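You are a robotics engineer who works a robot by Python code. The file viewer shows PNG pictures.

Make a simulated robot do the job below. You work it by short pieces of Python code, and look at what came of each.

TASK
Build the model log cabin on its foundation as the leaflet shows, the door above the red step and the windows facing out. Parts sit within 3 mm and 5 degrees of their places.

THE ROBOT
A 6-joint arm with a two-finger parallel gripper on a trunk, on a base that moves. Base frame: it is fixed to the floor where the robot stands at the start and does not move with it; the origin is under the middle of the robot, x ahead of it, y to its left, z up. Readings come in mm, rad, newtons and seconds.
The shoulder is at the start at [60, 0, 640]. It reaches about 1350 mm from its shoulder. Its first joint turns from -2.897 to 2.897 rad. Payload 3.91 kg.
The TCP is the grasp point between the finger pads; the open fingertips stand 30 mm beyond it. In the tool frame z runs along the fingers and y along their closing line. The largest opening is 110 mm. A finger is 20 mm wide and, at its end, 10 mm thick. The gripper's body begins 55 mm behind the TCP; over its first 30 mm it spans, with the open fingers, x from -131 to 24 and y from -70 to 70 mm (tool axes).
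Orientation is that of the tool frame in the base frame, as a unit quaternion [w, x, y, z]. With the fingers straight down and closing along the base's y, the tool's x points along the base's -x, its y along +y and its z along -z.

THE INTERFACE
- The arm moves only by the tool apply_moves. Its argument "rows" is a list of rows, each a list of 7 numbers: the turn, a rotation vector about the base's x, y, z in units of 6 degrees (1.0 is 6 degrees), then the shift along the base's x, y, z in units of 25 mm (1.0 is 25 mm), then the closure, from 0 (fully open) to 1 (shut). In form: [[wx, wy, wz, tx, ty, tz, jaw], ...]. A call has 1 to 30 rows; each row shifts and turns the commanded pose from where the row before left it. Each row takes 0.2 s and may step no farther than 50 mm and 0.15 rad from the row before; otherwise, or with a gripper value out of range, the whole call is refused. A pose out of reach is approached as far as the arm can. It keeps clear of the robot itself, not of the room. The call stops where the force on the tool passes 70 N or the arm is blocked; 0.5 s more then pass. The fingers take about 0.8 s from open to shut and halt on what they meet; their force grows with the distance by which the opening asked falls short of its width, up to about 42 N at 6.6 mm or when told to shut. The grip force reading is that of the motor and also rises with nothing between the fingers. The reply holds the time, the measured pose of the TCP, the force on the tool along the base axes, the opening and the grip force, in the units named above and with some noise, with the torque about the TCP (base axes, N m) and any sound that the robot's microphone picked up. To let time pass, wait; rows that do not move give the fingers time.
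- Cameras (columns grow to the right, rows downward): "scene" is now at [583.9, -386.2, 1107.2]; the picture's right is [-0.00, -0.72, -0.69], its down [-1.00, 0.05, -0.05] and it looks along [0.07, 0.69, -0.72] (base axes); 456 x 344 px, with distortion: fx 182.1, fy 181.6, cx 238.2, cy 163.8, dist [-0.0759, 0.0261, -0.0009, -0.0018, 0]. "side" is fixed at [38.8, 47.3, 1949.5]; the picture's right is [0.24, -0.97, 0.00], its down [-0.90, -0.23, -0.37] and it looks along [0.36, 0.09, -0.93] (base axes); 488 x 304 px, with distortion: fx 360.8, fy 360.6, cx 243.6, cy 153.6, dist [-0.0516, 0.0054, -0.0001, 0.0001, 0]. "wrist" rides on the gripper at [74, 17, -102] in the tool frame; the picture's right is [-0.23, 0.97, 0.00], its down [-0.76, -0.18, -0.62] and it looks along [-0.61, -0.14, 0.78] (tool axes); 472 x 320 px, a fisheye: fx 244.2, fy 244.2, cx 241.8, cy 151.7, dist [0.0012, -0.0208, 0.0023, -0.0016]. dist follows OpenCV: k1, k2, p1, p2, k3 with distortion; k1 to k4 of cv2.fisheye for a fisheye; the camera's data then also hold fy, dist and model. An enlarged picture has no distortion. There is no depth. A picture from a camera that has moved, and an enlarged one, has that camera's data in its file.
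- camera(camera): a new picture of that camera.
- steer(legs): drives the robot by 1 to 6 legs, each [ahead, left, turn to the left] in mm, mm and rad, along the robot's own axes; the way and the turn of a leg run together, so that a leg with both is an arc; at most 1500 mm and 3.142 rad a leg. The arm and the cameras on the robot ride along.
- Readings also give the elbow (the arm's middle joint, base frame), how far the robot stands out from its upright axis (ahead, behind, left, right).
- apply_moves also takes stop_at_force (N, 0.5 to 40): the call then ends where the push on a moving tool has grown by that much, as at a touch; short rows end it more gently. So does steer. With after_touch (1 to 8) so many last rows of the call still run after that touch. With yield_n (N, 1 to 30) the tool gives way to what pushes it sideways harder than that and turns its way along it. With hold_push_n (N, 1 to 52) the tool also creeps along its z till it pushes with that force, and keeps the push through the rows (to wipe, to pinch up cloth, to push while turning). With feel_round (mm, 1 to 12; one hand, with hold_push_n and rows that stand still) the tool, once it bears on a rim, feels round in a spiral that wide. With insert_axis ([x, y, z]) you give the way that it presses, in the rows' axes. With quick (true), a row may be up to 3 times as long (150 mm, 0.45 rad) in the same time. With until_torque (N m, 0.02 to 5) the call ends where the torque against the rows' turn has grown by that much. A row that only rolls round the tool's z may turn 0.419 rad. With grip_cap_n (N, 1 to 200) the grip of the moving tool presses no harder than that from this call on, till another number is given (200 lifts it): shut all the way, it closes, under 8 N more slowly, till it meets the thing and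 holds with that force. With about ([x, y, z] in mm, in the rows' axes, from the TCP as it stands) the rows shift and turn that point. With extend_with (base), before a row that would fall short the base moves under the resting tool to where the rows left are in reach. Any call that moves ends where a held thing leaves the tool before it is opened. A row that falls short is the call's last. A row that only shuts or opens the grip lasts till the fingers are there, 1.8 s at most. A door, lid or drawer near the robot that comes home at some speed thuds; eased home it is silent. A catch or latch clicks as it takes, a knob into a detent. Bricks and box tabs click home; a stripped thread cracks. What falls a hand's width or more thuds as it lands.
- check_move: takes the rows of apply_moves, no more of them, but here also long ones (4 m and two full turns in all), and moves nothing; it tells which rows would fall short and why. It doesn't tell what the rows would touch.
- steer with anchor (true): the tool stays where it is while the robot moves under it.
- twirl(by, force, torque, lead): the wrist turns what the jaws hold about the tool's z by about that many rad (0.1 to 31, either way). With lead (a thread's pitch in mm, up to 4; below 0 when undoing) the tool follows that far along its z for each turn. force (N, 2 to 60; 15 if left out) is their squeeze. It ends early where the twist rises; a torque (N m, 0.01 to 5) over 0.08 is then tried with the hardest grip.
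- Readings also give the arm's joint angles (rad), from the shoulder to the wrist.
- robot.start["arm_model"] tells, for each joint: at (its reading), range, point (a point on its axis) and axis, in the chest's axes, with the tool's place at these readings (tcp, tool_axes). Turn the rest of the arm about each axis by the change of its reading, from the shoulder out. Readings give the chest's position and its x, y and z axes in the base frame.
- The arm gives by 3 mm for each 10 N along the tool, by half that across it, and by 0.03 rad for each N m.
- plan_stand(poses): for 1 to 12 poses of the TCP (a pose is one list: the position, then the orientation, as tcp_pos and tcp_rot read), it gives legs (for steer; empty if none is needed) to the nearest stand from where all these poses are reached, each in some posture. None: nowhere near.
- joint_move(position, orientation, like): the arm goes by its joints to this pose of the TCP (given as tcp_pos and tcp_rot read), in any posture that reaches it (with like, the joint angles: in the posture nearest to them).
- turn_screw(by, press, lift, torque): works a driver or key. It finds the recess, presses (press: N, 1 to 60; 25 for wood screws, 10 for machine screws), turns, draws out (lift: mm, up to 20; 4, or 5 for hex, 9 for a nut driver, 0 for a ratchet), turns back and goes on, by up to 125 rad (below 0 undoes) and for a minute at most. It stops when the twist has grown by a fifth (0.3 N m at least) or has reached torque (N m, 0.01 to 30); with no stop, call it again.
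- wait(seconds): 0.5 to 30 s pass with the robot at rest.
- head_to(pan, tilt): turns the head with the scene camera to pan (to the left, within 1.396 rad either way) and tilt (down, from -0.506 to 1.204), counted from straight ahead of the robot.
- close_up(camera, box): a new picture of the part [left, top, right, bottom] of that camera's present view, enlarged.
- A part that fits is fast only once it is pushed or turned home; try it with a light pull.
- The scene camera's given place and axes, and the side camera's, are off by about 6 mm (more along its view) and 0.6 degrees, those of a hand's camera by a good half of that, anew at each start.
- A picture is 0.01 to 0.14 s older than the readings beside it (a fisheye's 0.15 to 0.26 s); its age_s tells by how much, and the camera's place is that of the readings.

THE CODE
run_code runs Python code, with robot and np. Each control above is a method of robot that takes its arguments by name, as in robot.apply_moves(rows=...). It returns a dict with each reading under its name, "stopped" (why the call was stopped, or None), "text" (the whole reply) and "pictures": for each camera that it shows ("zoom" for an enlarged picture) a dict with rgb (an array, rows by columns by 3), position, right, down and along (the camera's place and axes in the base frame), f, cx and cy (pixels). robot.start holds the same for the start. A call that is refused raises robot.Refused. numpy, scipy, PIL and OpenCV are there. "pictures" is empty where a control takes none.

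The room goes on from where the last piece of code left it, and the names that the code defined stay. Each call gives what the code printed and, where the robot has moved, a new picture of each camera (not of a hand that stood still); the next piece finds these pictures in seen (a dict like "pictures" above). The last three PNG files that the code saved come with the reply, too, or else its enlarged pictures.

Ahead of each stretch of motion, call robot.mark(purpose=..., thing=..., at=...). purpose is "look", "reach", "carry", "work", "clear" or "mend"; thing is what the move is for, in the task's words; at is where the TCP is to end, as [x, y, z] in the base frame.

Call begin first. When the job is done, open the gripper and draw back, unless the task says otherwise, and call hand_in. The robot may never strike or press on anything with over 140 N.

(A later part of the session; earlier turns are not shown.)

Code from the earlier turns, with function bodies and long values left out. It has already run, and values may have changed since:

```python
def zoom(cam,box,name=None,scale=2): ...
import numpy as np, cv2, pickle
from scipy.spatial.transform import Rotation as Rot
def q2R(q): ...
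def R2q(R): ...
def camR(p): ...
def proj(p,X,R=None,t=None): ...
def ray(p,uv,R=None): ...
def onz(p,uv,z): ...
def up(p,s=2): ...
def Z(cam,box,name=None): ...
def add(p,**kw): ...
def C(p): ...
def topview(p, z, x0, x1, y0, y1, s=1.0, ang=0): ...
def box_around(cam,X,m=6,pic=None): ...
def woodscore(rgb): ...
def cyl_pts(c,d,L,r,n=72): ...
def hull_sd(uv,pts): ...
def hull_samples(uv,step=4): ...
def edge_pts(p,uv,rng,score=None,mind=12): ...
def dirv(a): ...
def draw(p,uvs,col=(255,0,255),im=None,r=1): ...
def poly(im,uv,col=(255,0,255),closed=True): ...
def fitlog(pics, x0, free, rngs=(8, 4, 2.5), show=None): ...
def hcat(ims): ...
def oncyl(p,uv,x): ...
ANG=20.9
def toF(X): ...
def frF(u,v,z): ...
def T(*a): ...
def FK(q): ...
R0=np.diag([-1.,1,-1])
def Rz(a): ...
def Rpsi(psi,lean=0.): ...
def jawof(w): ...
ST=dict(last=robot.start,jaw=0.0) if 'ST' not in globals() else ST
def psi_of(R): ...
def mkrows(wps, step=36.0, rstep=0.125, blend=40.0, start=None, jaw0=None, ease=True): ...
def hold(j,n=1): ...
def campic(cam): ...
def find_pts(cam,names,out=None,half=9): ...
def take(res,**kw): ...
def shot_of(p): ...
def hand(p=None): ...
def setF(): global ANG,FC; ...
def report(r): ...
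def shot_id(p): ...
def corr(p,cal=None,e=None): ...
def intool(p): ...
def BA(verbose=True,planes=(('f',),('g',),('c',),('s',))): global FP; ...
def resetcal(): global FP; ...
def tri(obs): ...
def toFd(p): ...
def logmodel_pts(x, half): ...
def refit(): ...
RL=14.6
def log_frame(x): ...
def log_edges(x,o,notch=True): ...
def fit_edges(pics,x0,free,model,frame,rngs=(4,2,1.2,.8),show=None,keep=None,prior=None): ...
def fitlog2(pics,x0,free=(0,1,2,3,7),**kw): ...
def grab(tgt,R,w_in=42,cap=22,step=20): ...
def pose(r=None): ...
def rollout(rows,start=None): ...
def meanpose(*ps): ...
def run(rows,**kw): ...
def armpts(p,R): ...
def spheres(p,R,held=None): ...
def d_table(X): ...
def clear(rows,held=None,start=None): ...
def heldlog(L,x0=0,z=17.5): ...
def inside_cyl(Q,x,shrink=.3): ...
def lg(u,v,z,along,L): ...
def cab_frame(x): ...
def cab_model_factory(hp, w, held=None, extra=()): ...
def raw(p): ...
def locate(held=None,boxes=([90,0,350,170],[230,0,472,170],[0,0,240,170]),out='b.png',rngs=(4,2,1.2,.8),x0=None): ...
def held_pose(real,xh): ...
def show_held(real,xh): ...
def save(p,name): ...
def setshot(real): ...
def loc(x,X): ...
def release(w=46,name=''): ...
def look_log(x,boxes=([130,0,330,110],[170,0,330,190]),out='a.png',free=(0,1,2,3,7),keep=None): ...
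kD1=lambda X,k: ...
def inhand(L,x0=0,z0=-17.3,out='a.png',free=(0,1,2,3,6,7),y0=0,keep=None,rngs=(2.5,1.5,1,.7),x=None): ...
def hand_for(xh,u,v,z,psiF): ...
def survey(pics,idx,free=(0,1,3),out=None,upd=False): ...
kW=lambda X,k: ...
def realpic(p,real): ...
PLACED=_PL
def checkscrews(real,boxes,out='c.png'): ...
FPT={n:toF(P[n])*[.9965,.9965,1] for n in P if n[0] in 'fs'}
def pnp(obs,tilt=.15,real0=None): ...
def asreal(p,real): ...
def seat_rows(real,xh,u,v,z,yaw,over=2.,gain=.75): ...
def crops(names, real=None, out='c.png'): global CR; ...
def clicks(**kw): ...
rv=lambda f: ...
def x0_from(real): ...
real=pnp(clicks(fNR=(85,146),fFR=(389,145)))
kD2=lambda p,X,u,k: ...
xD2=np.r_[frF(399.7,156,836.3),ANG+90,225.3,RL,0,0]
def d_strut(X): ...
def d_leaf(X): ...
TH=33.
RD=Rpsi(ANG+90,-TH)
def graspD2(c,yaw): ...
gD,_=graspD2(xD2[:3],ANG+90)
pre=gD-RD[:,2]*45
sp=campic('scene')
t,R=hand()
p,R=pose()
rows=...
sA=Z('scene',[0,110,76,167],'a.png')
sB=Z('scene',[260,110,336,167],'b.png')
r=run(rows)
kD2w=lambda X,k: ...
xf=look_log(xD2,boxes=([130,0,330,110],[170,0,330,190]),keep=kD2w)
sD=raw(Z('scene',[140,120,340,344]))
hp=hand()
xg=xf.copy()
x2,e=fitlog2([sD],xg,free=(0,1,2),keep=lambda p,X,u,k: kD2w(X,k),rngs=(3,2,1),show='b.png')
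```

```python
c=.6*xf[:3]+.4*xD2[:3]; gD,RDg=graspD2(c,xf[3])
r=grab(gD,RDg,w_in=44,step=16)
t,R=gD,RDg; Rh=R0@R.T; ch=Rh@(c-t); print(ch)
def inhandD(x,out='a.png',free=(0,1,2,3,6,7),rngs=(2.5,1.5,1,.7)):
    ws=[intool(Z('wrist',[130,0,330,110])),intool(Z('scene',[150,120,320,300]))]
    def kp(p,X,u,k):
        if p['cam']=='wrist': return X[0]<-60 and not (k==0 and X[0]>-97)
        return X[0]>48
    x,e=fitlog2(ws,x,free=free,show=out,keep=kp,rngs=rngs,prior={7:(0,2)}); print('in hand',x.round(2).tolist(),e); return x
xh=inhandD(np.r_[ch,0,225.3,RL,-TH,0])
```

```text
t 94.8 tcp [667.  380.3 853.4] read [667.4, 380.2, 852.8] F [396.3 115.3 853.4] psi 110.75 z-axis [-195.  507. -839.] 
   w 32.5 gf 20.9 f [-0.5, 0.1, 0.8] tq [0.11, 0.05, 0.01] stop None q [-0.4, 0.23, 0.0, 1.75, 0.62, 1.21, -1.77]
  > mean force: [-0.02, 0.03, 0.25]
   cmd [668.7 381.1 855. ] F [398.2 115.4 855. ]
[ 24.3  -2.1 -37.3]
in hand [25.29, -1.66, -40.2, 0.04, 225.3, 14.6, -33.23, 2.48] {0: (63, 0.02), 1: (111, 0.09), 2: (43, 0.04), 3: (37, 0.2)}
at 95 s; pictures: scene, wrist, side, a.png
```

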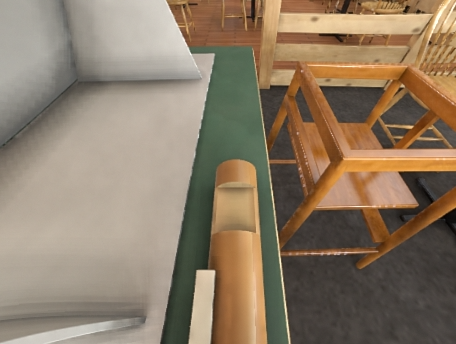

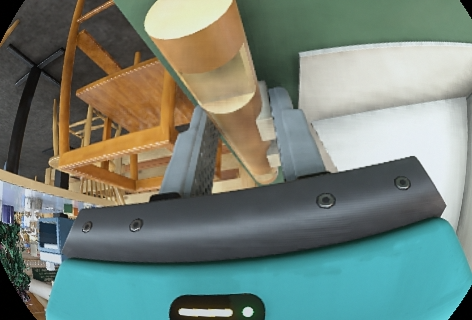

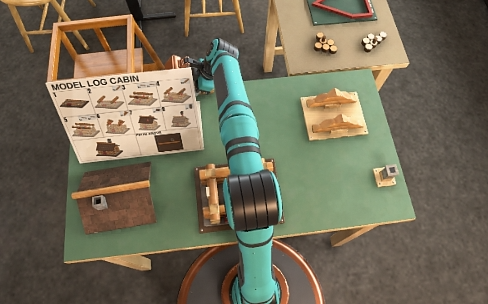

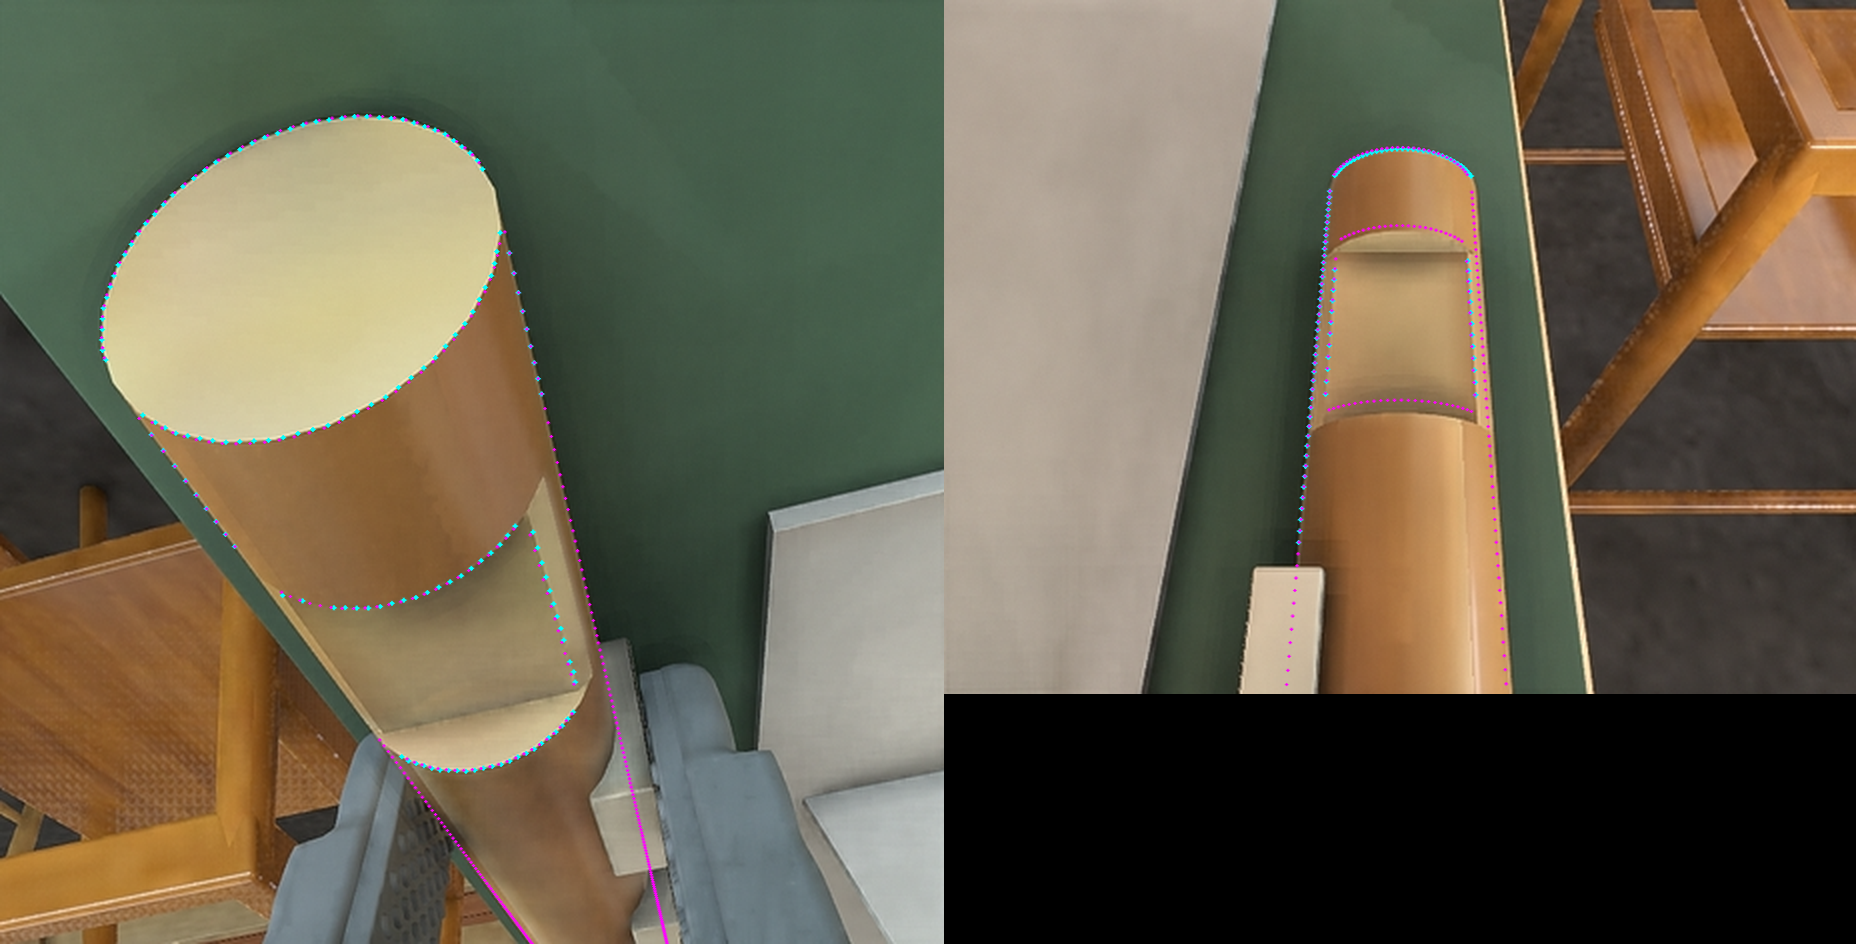

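```python
p,R=pose()
def heldD(x): 
    c,Rl=log_frame(x); return [(R0@(c+s*Rl[:,0]),17) for s in np.linspace(-108,108,13)]
g=frF(-54.8,-.6,898.85)-RD@R0.T@xh[:3]
rowsA=mkrows([(p+[0,0,24],R,1.0),(frF(392,20,884),RD,1.0),(frF(375,-100,900),RD,1.0)],blend=[14,30],step=30)+hold(1.0,2)
clear(rowsA,heldD(xh))
robot.mark(purpose='carry',thing='door-top log',at=g.tolist())
r=run(rowsA)
xh=inhandD(xh)
```

```text
rows 12 clear: {('fore', 'leaf'): (44, 0), ('upper', 'table'): (34, 0), ('held', 'leaf'): (35, 3)}
every row is in reach
t 98.0 tcp [722.  171.3 899.7] read [722.1, 172.5, 899.5] F [373.7 -99.7 899.7] psi 110.75 z-axis [-195.  509. -839.] 
   w 32.5 gf 20.8 f [-0.6, 0.8, -1.0] tq [-0.05, 0.0, -0.03] stop None q [-0.1, 0.21, 0.0, 1.69, 0.56, 1.43, -1.97]
  > mean force: [0.02, -0.01, -0.54]
   cmd [723.3 171.4 900. ] F [ 375. -100.  900.]
in hand [25.3, -2.03, -40.18, -0.18, 225.3, 14.6, -33.22, -2.32] {0: (92, 0.04), 1: (110, 0.09), 2: (52, 0.05), 3: (25, 0.02)}
at 98 s; pictures: scene, wrist, side, a.png
```

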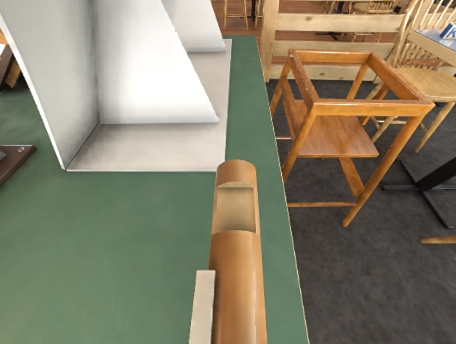

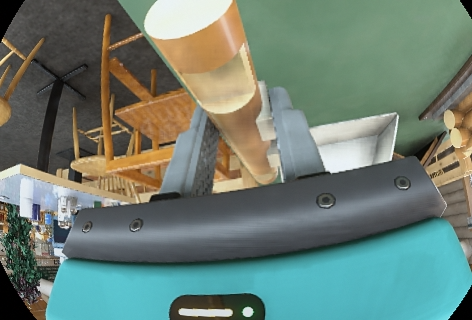

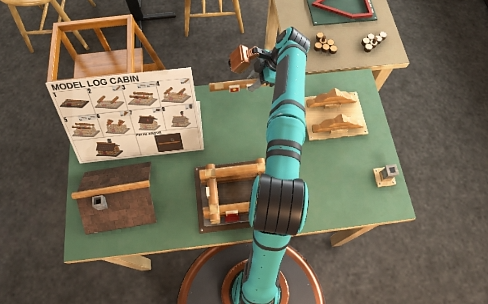

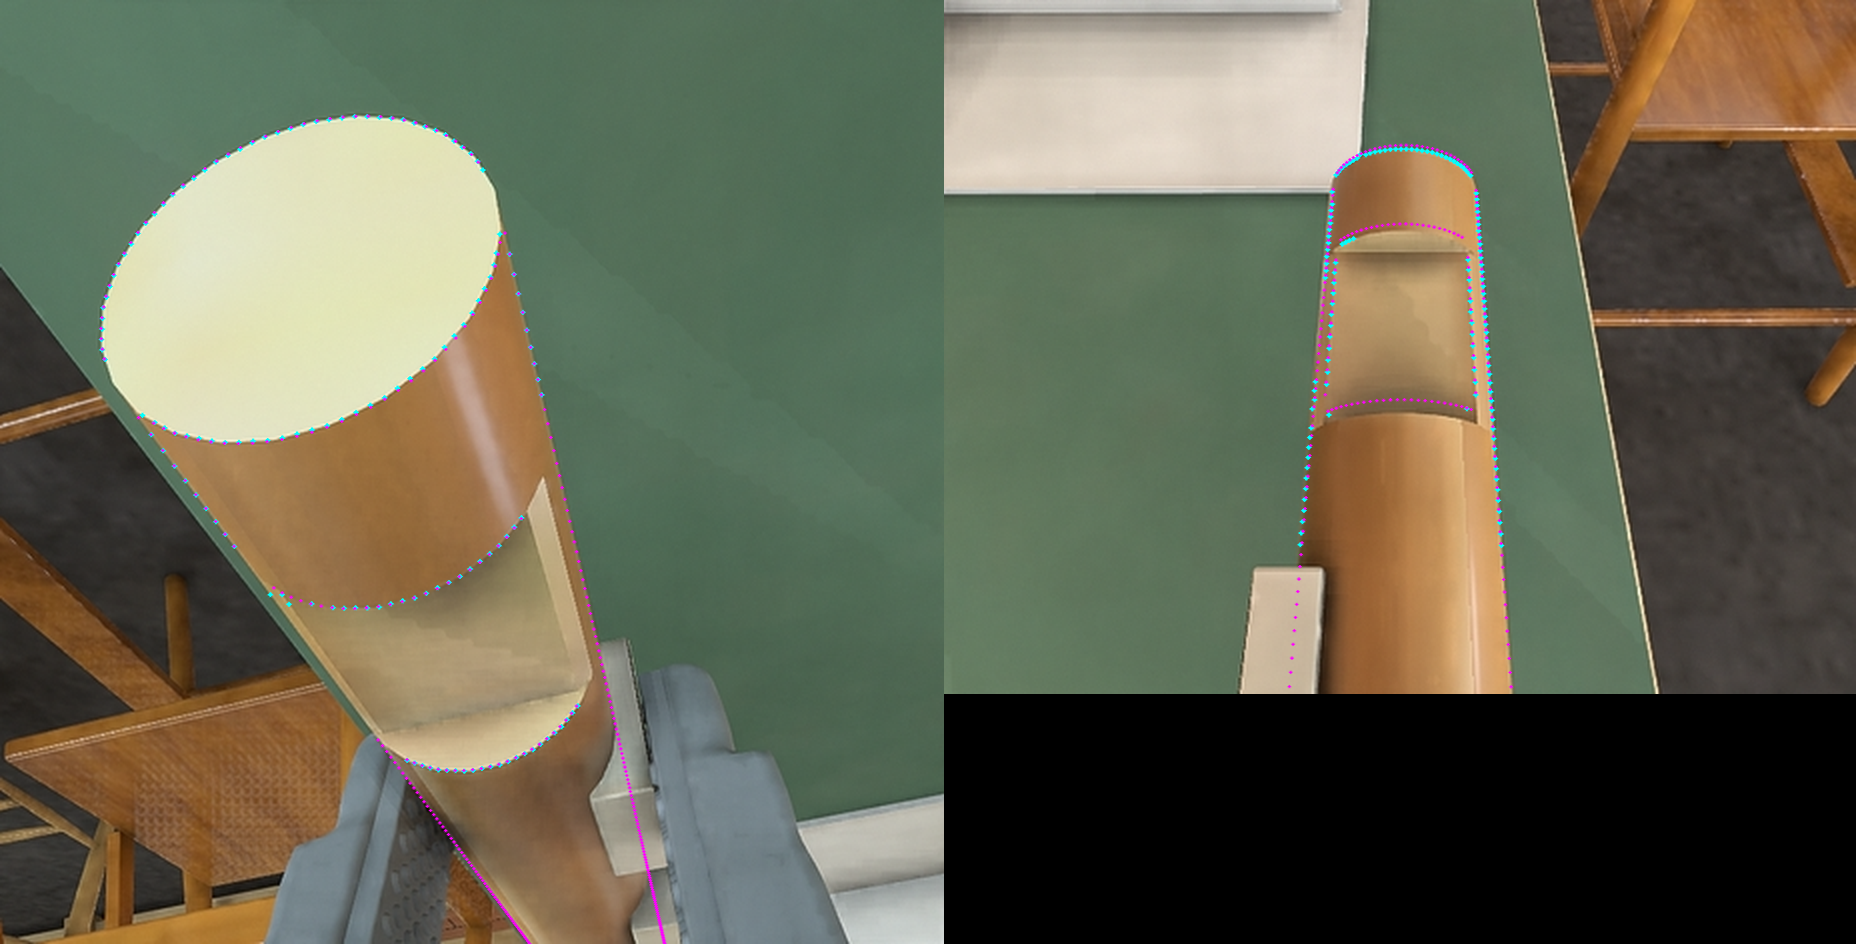

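```python
xh[7]=0; xh[1]=-1.9; xh[3]=-.1
g=frF(-54.8,-.6,898.85)-RD@R0.T@xh[:3]; print(toF(g))
rows=mkrows([(frF(170,-100,970),RD,1.0),(g+[0,0,50],RD,1.0),(g+[0,0,22],RD,1.0)],blend=[80,22],step=36)+hold(1.0,2)
clear(rows,heldD(xh))
r=run(rows)
xh=inhandD(xh,free=(0,2,6),rngs=(1.2,.8),out=None)
wA=Z('wrist',[60,0,400,170],'a.png'); sA=Z('scene',[60,60,456,344],'b.png')
```

```text
[-56.7 -43.7 918.8]
rows 17 clear: {('held', 'leaf'): (26, 4)}
every row is in reach
t 102.4 tcp [300.2  70.1 939.7] read [299.6, 70.6, 937.9] F [-56.6 -44.9 939.7] psi 110.82 z-axis [-195.  510. -838.] 
   w 32.5 gf 20.2 f [-0.3, 0.2, -1.8] tq [-0.03, 0.0, 0.02] stop None q [0.12, -0.54, 0.0, 2.31, 0.5, 1.66, -2.08]
  > mean force: [0.13, -0.12, -0.87]
   cmd [299.6  71.2 940.8] F [-56.7 -43.7 940.8]
in hand [25.13, -1.9, -40.34, -0.1, 225.3, 14.6, -33.4, 0.0] {0: (99, 0.08), 1: (110, 0.12), 2: (58, 0.09), 3: (34, 0.24)}
at 102 s; pictures: scene, wrist, side, a.png, b.png
```

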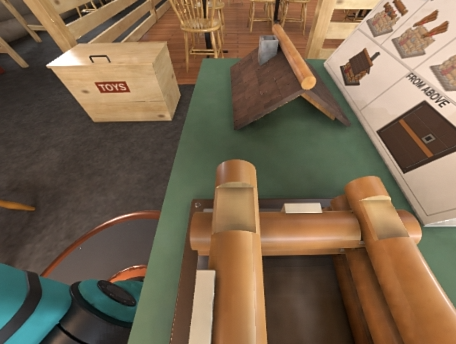

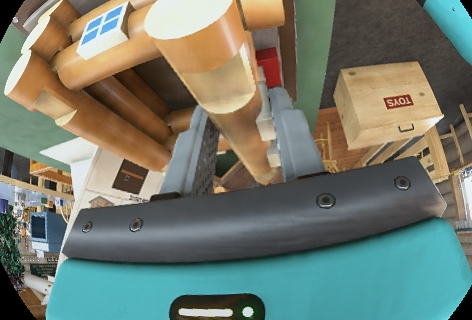

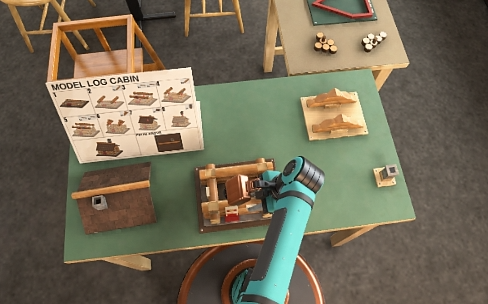

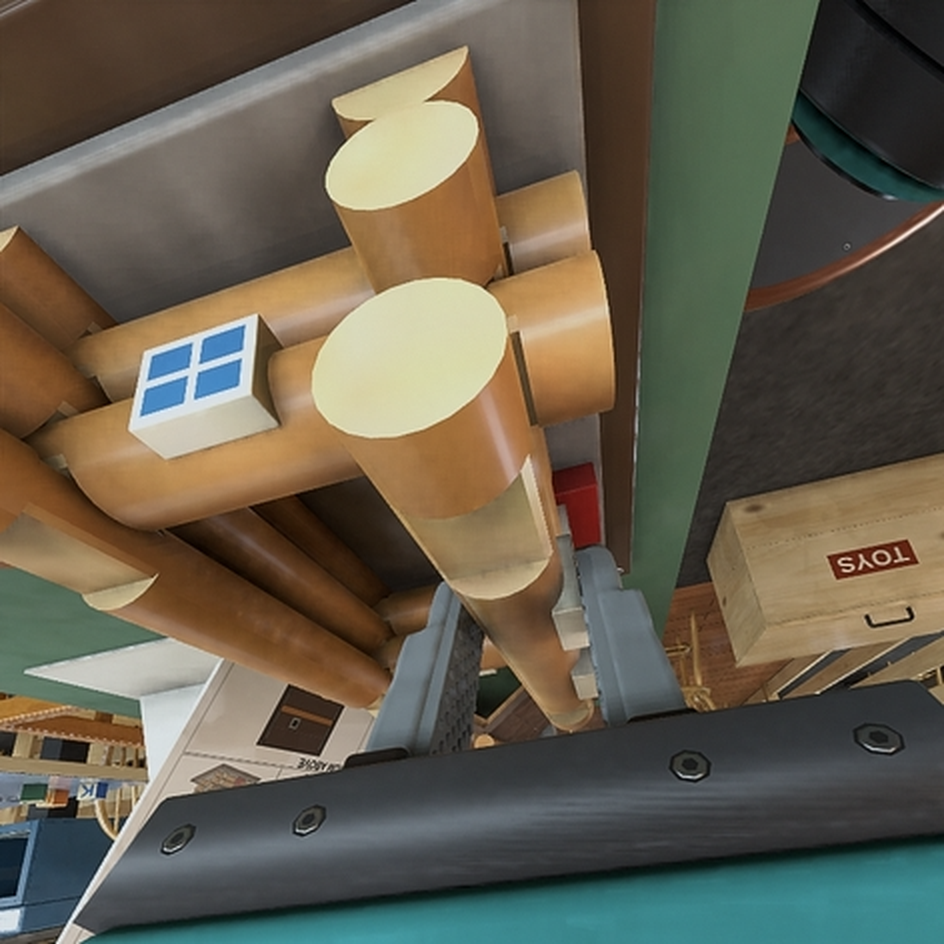

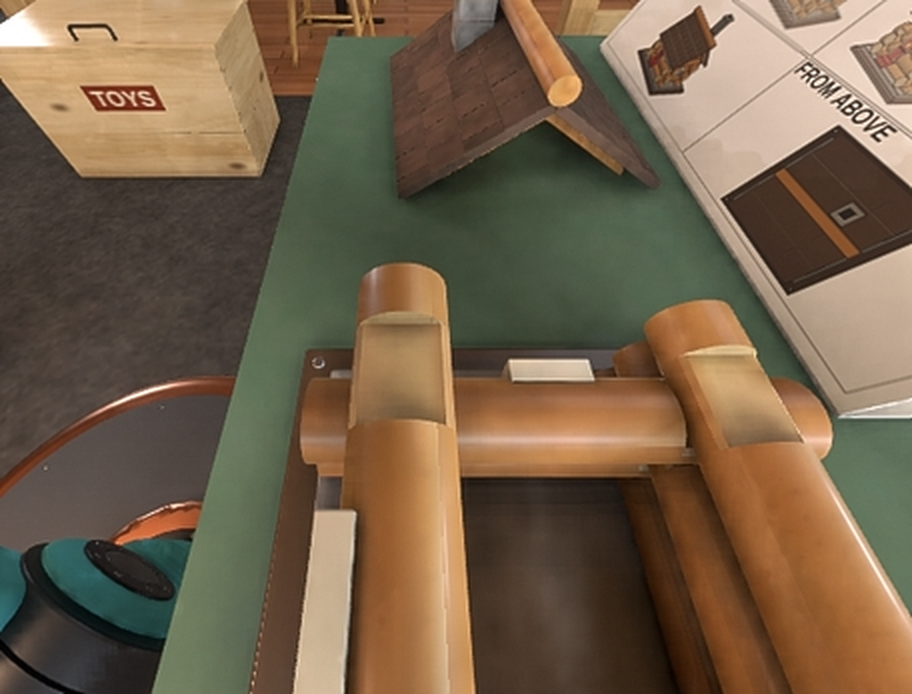

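```python
def locate2(cam,boxes,held,real0,out='b.png',rngs=(3,2,1.2,.8),tilt=.03):
    hp=hand(); ws=[raw(Z(cam,b)) for b in boxes]; x0=x0_from(real0)
    m=cab_model_factory(hp,ST['last']['width'],held)
    def fr(x):
        R=Rot.from_euler('ZYX',[x[3],x[4],x[5]],degrees=True).as_matrix(); pv=np.array([0,0,860.]); return x[:3]+pv-R@pv,R
    def mm(x,o):
        c,R=fr(x); return m(np.r_[c,x[3:]],o)
    x,e=fit_edges(ws,x0,range(4),mm,fr,rngs=rngs[:2])
    x,e=fit_edges(ws,x,range(6),mm,fr,rngs=rngs[2:],show=out,prior={4:(x0[4],tilt),5:(x0[5],tilt)})
    c,R=fr(x); pF=R.T@(hp[0]-c); RF=R.T@hp[1]
    print(cam,'hand in F',pF.round(2).tolist(),'psi %.2f'%psi_of(RF),'z',(RF[:,2]*1000).round(0),e,'\n   cmd in F',toF(ST['cmd'][0]).round(2).tolist())
    return frF(*pF),Rz(ANG)@RF
def ends(real,xh,half=80):
    c,R=held_pose(real,xh); print('   notches at',toF(c-half*R[:,0]).round(2).tolist(),toF(c+half*R[:,0]).round(2).tolist())
xw,e=fitlog2([intool(Z('wrist',[130,0,330,110])),intool(Z('wrist',[170,0,330,190]))],xh,free=(0,1,2,3,6),rngs=(1.2,.8,.6),keep=lambda p,X,u,k: (X[0]<-60 and not (k==0 and X[0]>-97)) or (X[0]>60 and k in(1,2) and X[1]<3)); print(xw,e)
xs,e=fitlog2([intool(Z('scene',[150,120,320,300]))],xh,free=(0,1,2),rngs=(3,2,1,.6),keep=lambda p,X,u,k: X[0]>48); print(xs,e)
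rw=locate2('wrist',([60,0,400,170],[0,0,220,160]),xw,pose(),out='a.png'); show_held(rw,xw); ends(rw,xw)
rs=locate2('scene',([170,150,456,344],),xs,pose(),out='b.png'); show_held(rs,xs); ends(rs,xs)
```

```text
[ 25.5  -1.9 -40.   -0.  225.3  14.6 -33.    0. ] {0: (38, 0.03), 1: (106, 0.03), 2: (90, 0.03), 3: (23, 0.04)}
[ 24.7  -1.7 -37.6  -0.1 225.3  14.6 -33.4   0. ] {0: (86, 0.05), 1: (34, 0.05), 2: (47, 0.04), 3: (21, 0.25)}
wrist hand in F [-55.77, -44.91, 940.41] psi 89.93 z [   2.  547. -837.] {0: (782, 0.12), 1: (383, 0.13), 2: (177, 0.13), 4: (7, 0.11)} 
   cmd in F [-56.7, -43.7, 940.77]
held log in F [-53.84, -1.71, 920.91] yaw,pitch,roll [89.9, -0.13, -0.05]
   notches at [-53.98, -81.71, 920.73] [-53.7, 78.29, 921.09]
scene hand in F [-54.04, -43.99, 940.17] psi -269.62 z [  -9.  549. -836.] {0: (267, 0.06), 1: (139, 0.1), 2: (64, 0.19), 4: (10, 0.68)} 
   cmd in F [-56.7, -43.7, 940.77]
held log in F [-52.69, -2.7, 922.27] yaw,pitch,roll [90.29, 0.09, 0.39]
   notches at [-52.28, -82.7, 922.39] [-53.1, 77.3, 922.14]
at 102 s; pictures: a.png, b.png
```

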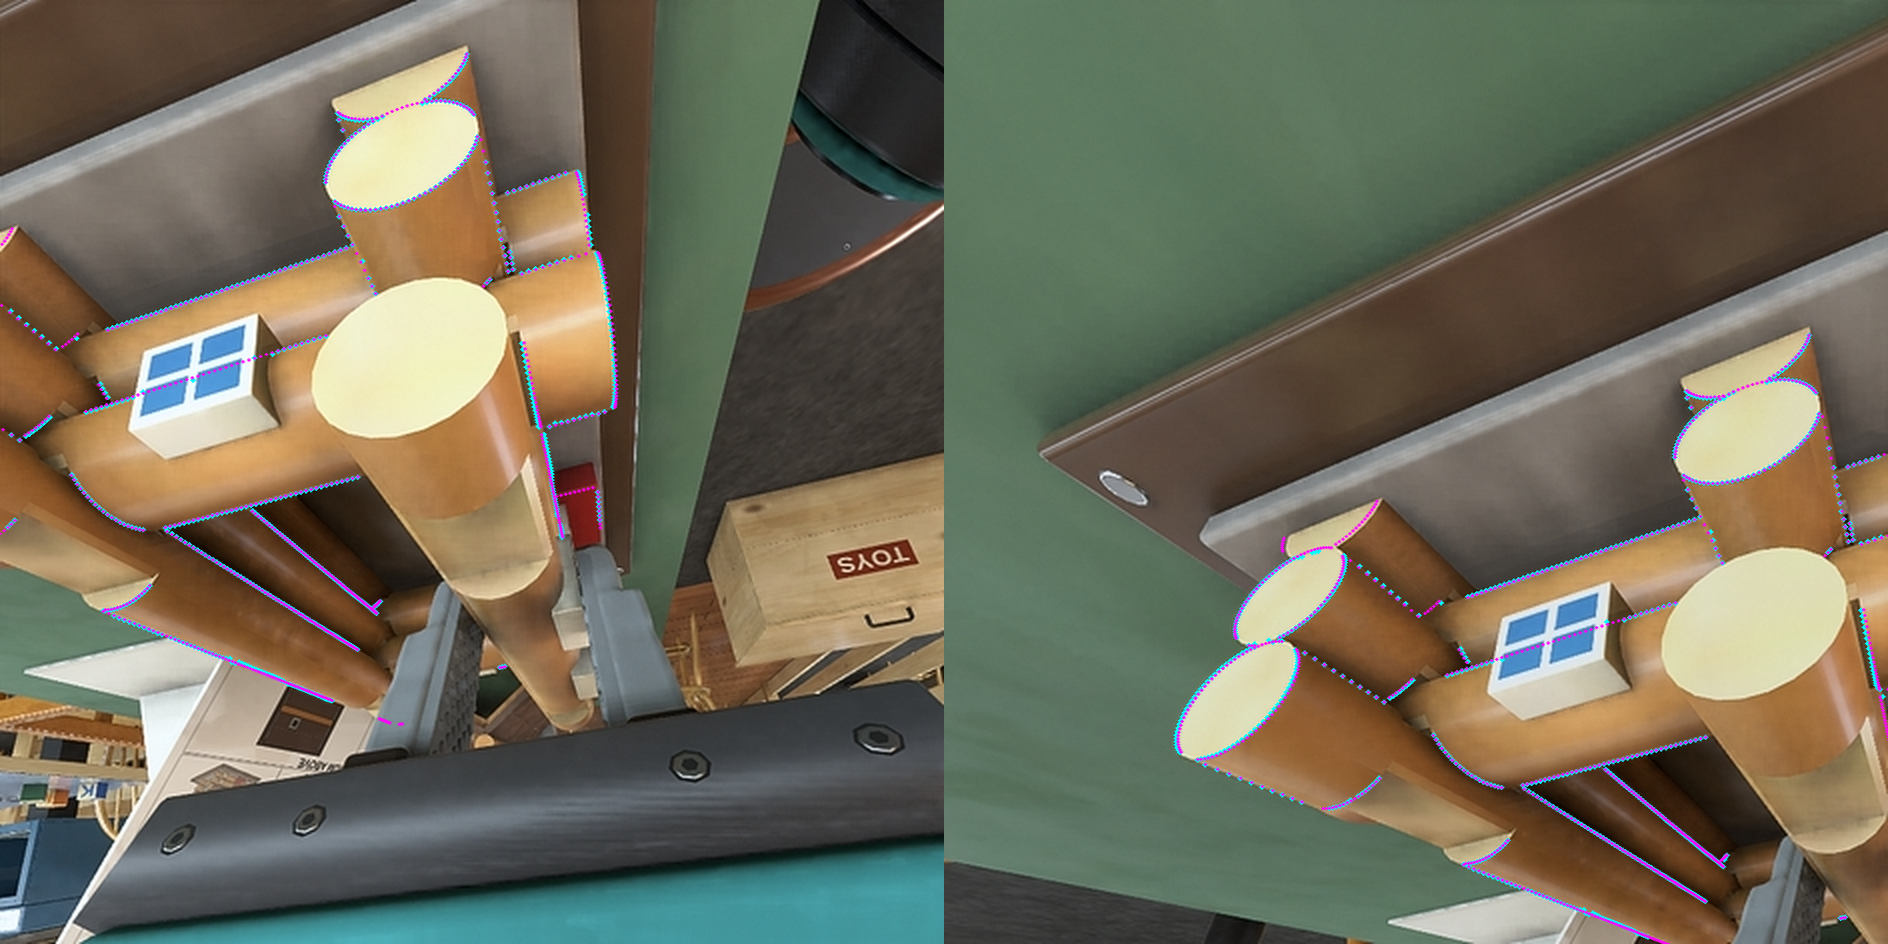

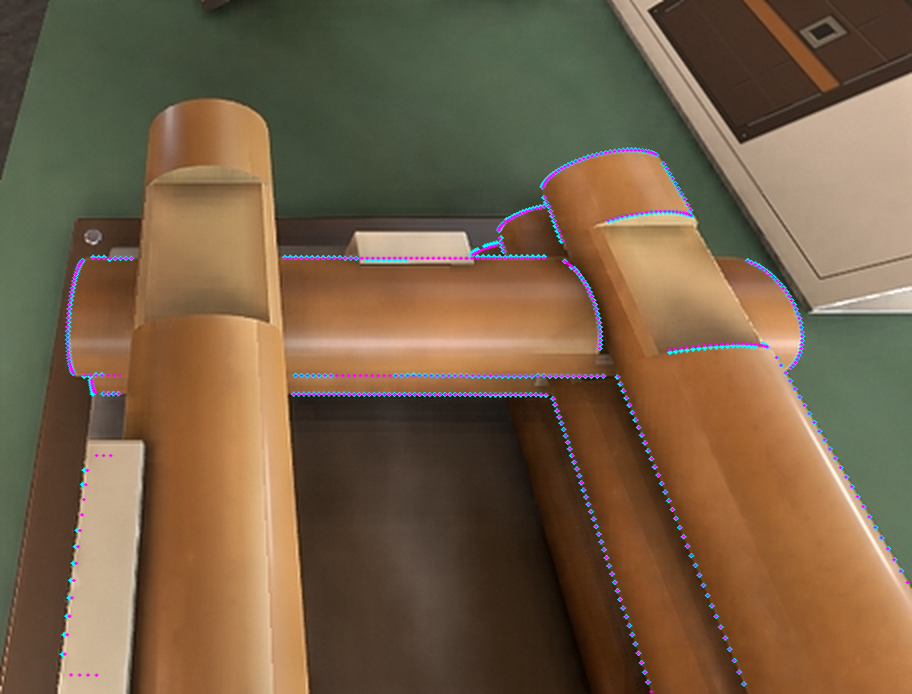

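```python
rows=seat_rows(rw,xw,-55.0,-.5,898.85,90.2,over=1.8,gain=.85)
r=run(rows+hold(1.0,2),stop_at_force=6)
xw2,e=fitlog2([intool(Z('wrist',[130,0,330,110])),intool(Z('wrist',[170,0,330,190]))],xw,free=(0,1,2,3,6),rngs=(1.2,.8,.6),keep=lambda p,X,u,k: (X[0]<-60 and not (k==0 and X[0]>-97)) or (X[0]>60 and k in(1,2) and X[1]<3)); print(xw2,e)
xs2,e=fitlog2([intool(Z('scene',[150,120,320,300]))],xs,free=(0,1,2),rngs=(2,1,.6),keep=lambda p,X,u,k: X[0]>48); print(xs2,e)
rw=locate2('wrist',([60,0,400,170],[0,0,220,160]),xw2,pose(),out='a.png'); show_held(rw,xw2); ends(rw,xw2)
rs=locate2('scene',([150,120,456,344],),xs2,pose(),out='b.png'); show_held(rs,xs2); ends(rs,xs2)
```

```text
correction [-1.13, 0.66, -22.06] 0.3
t 104.3 tcp [299.8  71.5 918. ] read [298.9, 72.1, 915.7] F [-56.5 -43.5 918. ] psi 110.85 z-axis [-197.  509. -838.] 
   w 32.5 gf 20.6 f [-0.1, 0.3, -0.2] tq [-0.02, -0.03, 0.02] stop stopped in row 7: the force on the tool changed by as much as was asked; the commanded pose now lies on the row's line, as far along as the tool got q [0.12, -0.53, 0.0, 2.34, 0.5, 1.62, -2.1]
  > mean force: [0.36, 0.91, 3.93]
  > stopped in row 7: the force on the tool changed by as much as was asked; the commanded pose now lies on the row's line, as far along as the tool got
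   cmd [299.3  71.8 916.9] F [-56.8 -43.  916.9]
[ 25.5  -1.9 -40.   -0.  225.3  14.6 -33.1   0. ] {0: (38, 0.04), 1: (106, 0.03), 2: (93, 0.02), 3: (21, 0.04)}
[ 24.4  -1.1 -37.6  -0.1 225.3  14.6 -33.4   0. ] {0: (84, 0.06), 1: (34, 0.05), 2: (47, 0.03), 3: (22, 0.25)}
wrist hand in F [-56.36, -43.52, 918.37] psi 89.86 z [   5.  546. -838.] {0: (665, 0.09), 1: (385, 0.11), 2: (135, 0.16)} 
   cmd in F [-56.78, -43.04, 916.87]
held log in F [-54.33, -0.34, 898.77] yaw,pitch,roll [89.82, 0.01, -0.19]
   notches at [-54.58, -80.34, 898.79] [-54.07, 79.66, 898.76]
scene hand in F [-53.94, -42.58, 918.06] psi -269.54 z [  -8.  550. -835.] {0: (228, 0.11), 1: (131, 0.15), 2: (71, 0.3), 4: (13, 0.24)} 
   cmd in F [-56.78, -43.04, 916.87]
held log in F [-53.28, -1.57, 900.07] yaw,pitch,roll [90.37, 0.05, 0.31]
   notches at [-52.76, -81.57, 900.14] [-53.8, 78.42, 900.0]
at 104 s; pictures: scene, wrist, side, a.png, b.png
```

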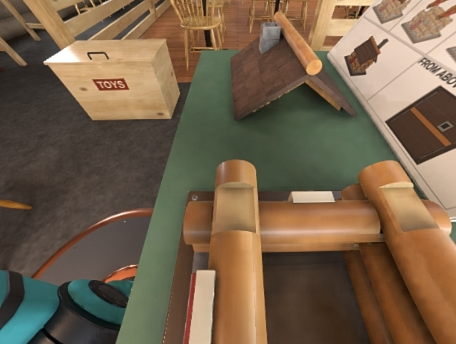

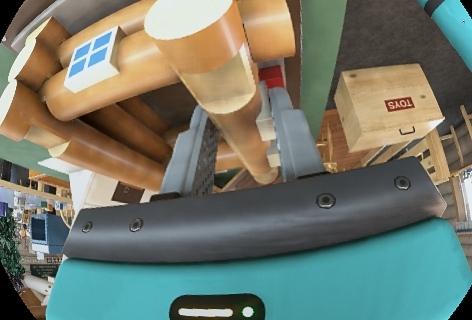

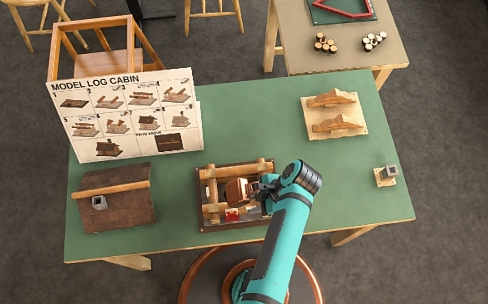

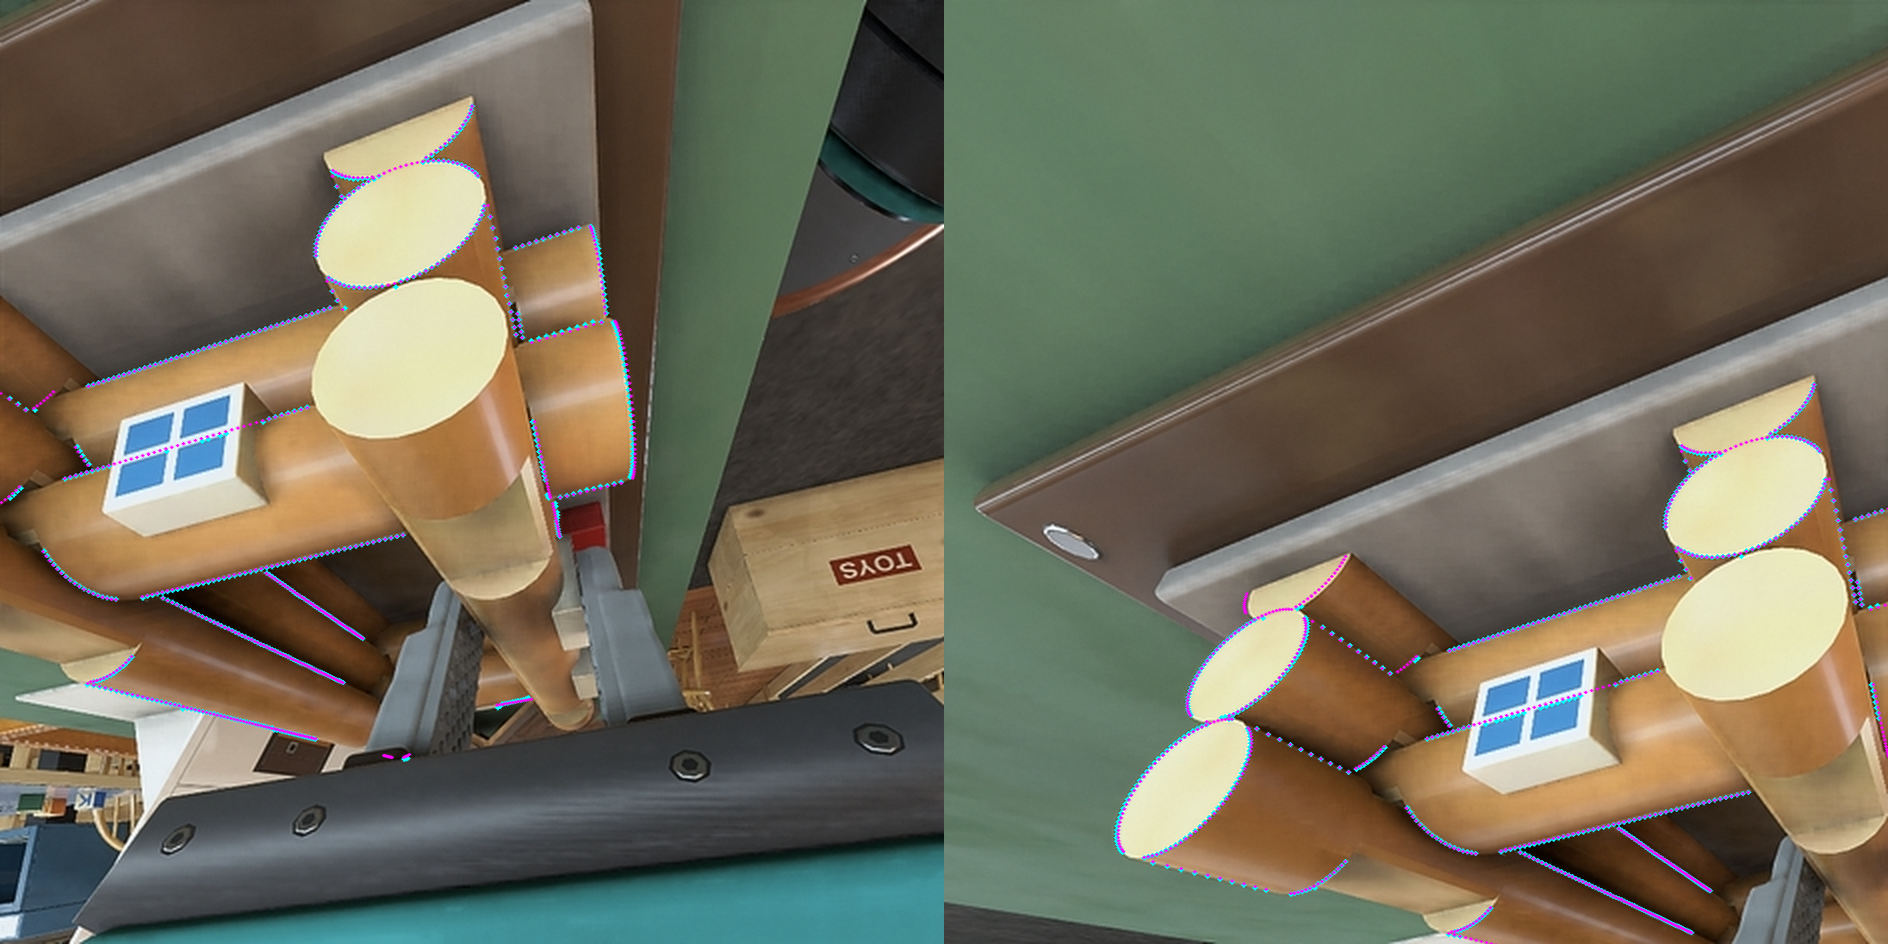

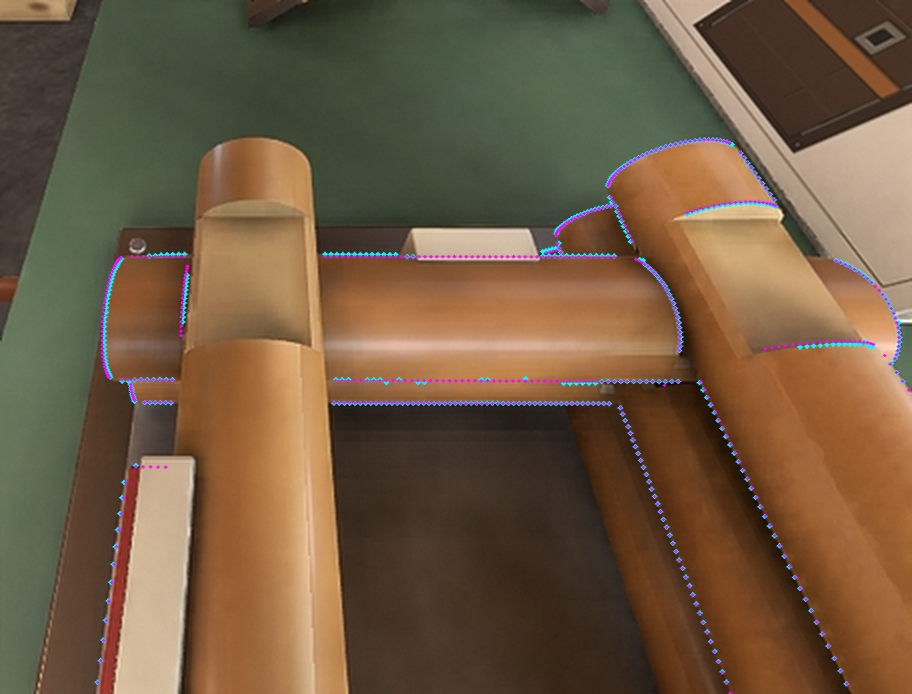

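```python
PLACED.append(lg(-54.3,-.6,898.85,'v',225.3))
lib8=r'''
GH=61.8; GS=61.8/87.5
def gable_edges(x,o):
    c,R=log_frame(x); ol=R.T@(o-c); r=RL; E=[]
    for k,zk in enumerate((0,29.2,58.4)):
        for sg in (-1,1):
            nf=np.array([sg*GS,0,1.]); nf/=np.linalg.norm(nf)
            for a in np.radians(np.arange(-140,141,4.)):
                y,z=r*np.sin(a),zk+r*np.cos(a)
                if abs(y)<9.5 or z>GH-.5 or z<.5: continue
                X=np.array([sg*(GH-z)/GS,y,z]); v=ol-X; v/=np.linalg.norm(v)
                if nf@v>.15: E.append((X,np.array([sg*np.sin(a)/GS,np.cos(a),-np.sin(a)])/np.hypot(1,np.sin(a)/GS),2))
    for y in np.arange(-12,12.1,1.5):
        E.append(([0,y,GH],[0,1,0],3))
        for sg in (-1,1):
            if (ol-[sg*87.5,0,0])@np.array([sg*GS,0,1.])>10: E.append(([sg*87.5,y,0],[0,1,0],1))
    return np.array([e[0] for e in E],float),np.array([e[1] for e in E],float),np.array([e[2] for e in E])
def inside_gable(Q,x,m=.8):
    c,R=log_frame(x); l=(Q-c)@R
    return (np.abs(l[...,0])<87.5+m)&(np.abs(l[...,1])<RL+m)&(l[...,2]>-RL-m)&(l[...,2]<GH-GS*np.abs(l[...,0])+m)
def hid_by_hand(Xw,o,hp,w):
    d=o-Xw; d/=np.linalg.norm(d,axis=1,keepdims=True); D=np.linalg.norm(o-Xw,axis=1)
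    ts=np.arange(1,220,1.5); Ql=((Xw[:,None]+d[:,None]*ts[None,:,None])-hp[0])@hp[1]; ay=np.abs(Ql[...,1]); ok=ts[None]<D[:,None]
    return ((((np.abs(Ql[...,0])<14)&(ay>w/2-1.5)&(ay<w/2+24)&(Ql[...,2]<33))|((Ql[...,0]<28)&(Ql[...,0]>-30)&(ay<75)&(Ql[...,2]<-52)))&ok).any(1)
def fit_gable(x,rel=False,free=(0,1,2,3),out='a.png',rngs=(4,2.5,1.5,1,.7),cams=(('wrist',[130,0,330,110]),('wrist',[170,0,330,190]))):
    f=intool if rel else raw; hp=(np.zeros(3),R0) if rel else hand(); ws=[f(Z(c,b)) for c,b in cams]; w=ST['last']['width']
    def model(x,o):
        X,T_,K=gable_edges(x,o); c,R=log_frame(x); hid=hid_by_hand(X@R.T+c,o,hp,w); return X[~hid],T_[~hid],K[~hid]
    x,e=fit_edges(ws,x,[k for k in free if k<6],model,log_frame,rngs=rngs[:2])
    x,e=fit_edges(ws,x,free,model,log_frame,rngs=rngs[2:],show=out,prior={6:(0,.5),7:(0,.5)}); print('gable',x.round(2).tolist(),e); return x
'''
exec(lib8); open('lib8.py','w').write(lib8)
ST['cmd']=(frF(-56.8,-43.2,917.5),ST['cmd'][1])
p,R=pose(); xG=np.r_[frF(194.5,-369.8,843.7),ANG+90,175,RL,0,0]; RG=Rpsi(ANG+90)
rows=mkrows([(p-R[:,2]*55,R,jawof(48)),(frF(60,-230,985),Rpsi(ANG+90,-12),jawof(52)),(np.r_[xG[:2],975],RG,jawof(54)),(np.r_[xG[:2],940],RG,jawof(54))],blend=[22,80,22],jaw0=jawof(48),step=38)+hold(jawof(54),2)
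clear(rows)
release(48,'door-top log')
robot.mark(purpose='reach',thing='first gable',at=np.r_[xG[:2],884].tolist())
r=run(rows)
xg=fit_gable(xG); print('vs map, cmd frame',xg[:3]-hand()[0]+pose()[0]-xG[:3])
cab=Z('side',[190,150,290,235],'b.png'); survey([cab],range(6,len(PLACED)))
```

```text
rows 17 clear: {}
every row is in reach
t 105.0 tcp [299.7  71.3 917.6] read [298.9, 72.0, 915.3] F [-56.6 -43.6 917.6] psi 110.86 z-axis [-198.  509. -838.] 
   w 48.3 gf 0.0 f [-0.1, 0.4, -0.3] tq [-0.02, 0.0, -0.03] stop None q [0.12, -0.53, 0.0, 2.34, 0.5, 1.62, -2.1]
  > mean force: [-0.14, 0.1, -0.24]
   cmd [299.4  71.6 917.5] F [-56.8 -43.2 917.5]
t 109.1 tcp [ 650.4 -144.2  941. ] read [650.7, -145.0, 941.4] F [ 195.1 -369.4  941. ] psi 110.77 z-axis [   -0.     5. -1000.] 
   w 53.0 gf 0.1 f [0.1, 0.8, 0.3] tq [-0.02, 0.03, -0.01] stop None q [0.24, 0.03, 0.0, 1.78, 0.0, 1.33, -2.18]
  > mean force: [0.03, -0.18, 0.02]
   cmd [ 650.1 -144.8  940. ] F [ 194.5 -369.8  940. ]
gable [649.52, -141.51, 842.74, 110.83, 175.0, 14.6, 0.0, 0.0] {1: (35, 0.45), 2: (273, 0.15), 3: (34, 0.09)}
vs map, cmd frame [-0.9  2.7 -1.9]
6 at [0.67, -80.99, 884.0] off [0.47, -0.09, 0.0] yaw 0.07 pitch 0.00 {0: (128, 0.25), 1: (109, 0.12), 2: (23, 0.08)}
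7 at [0.55, 78.46, 884.0] off [0.45, -0.04, 0.0] yaw -0.20 pitch 0.00 {0: (124, 0.16), 1: (108, 0.2), 2: (34, 0.19)}
8 at [56.49, -1.88, 898.85] off [0.59, -0.58, 0.0] yaw 0.16 pitch 0.00 {0: (219, 0.19), 1: (78, 0.3), 2: (89, 0.11)}
9 at [-53.94, -0.58, 898.85] off [0.36, 0.02, 0.0] yaw -0.11 pitch 0.00 {0: (251, 0.11), 1: (76, 0.38), 2: (99, 0.24)}
at 109 s; pictures: scene, wrist, side, a.png, b.png
```

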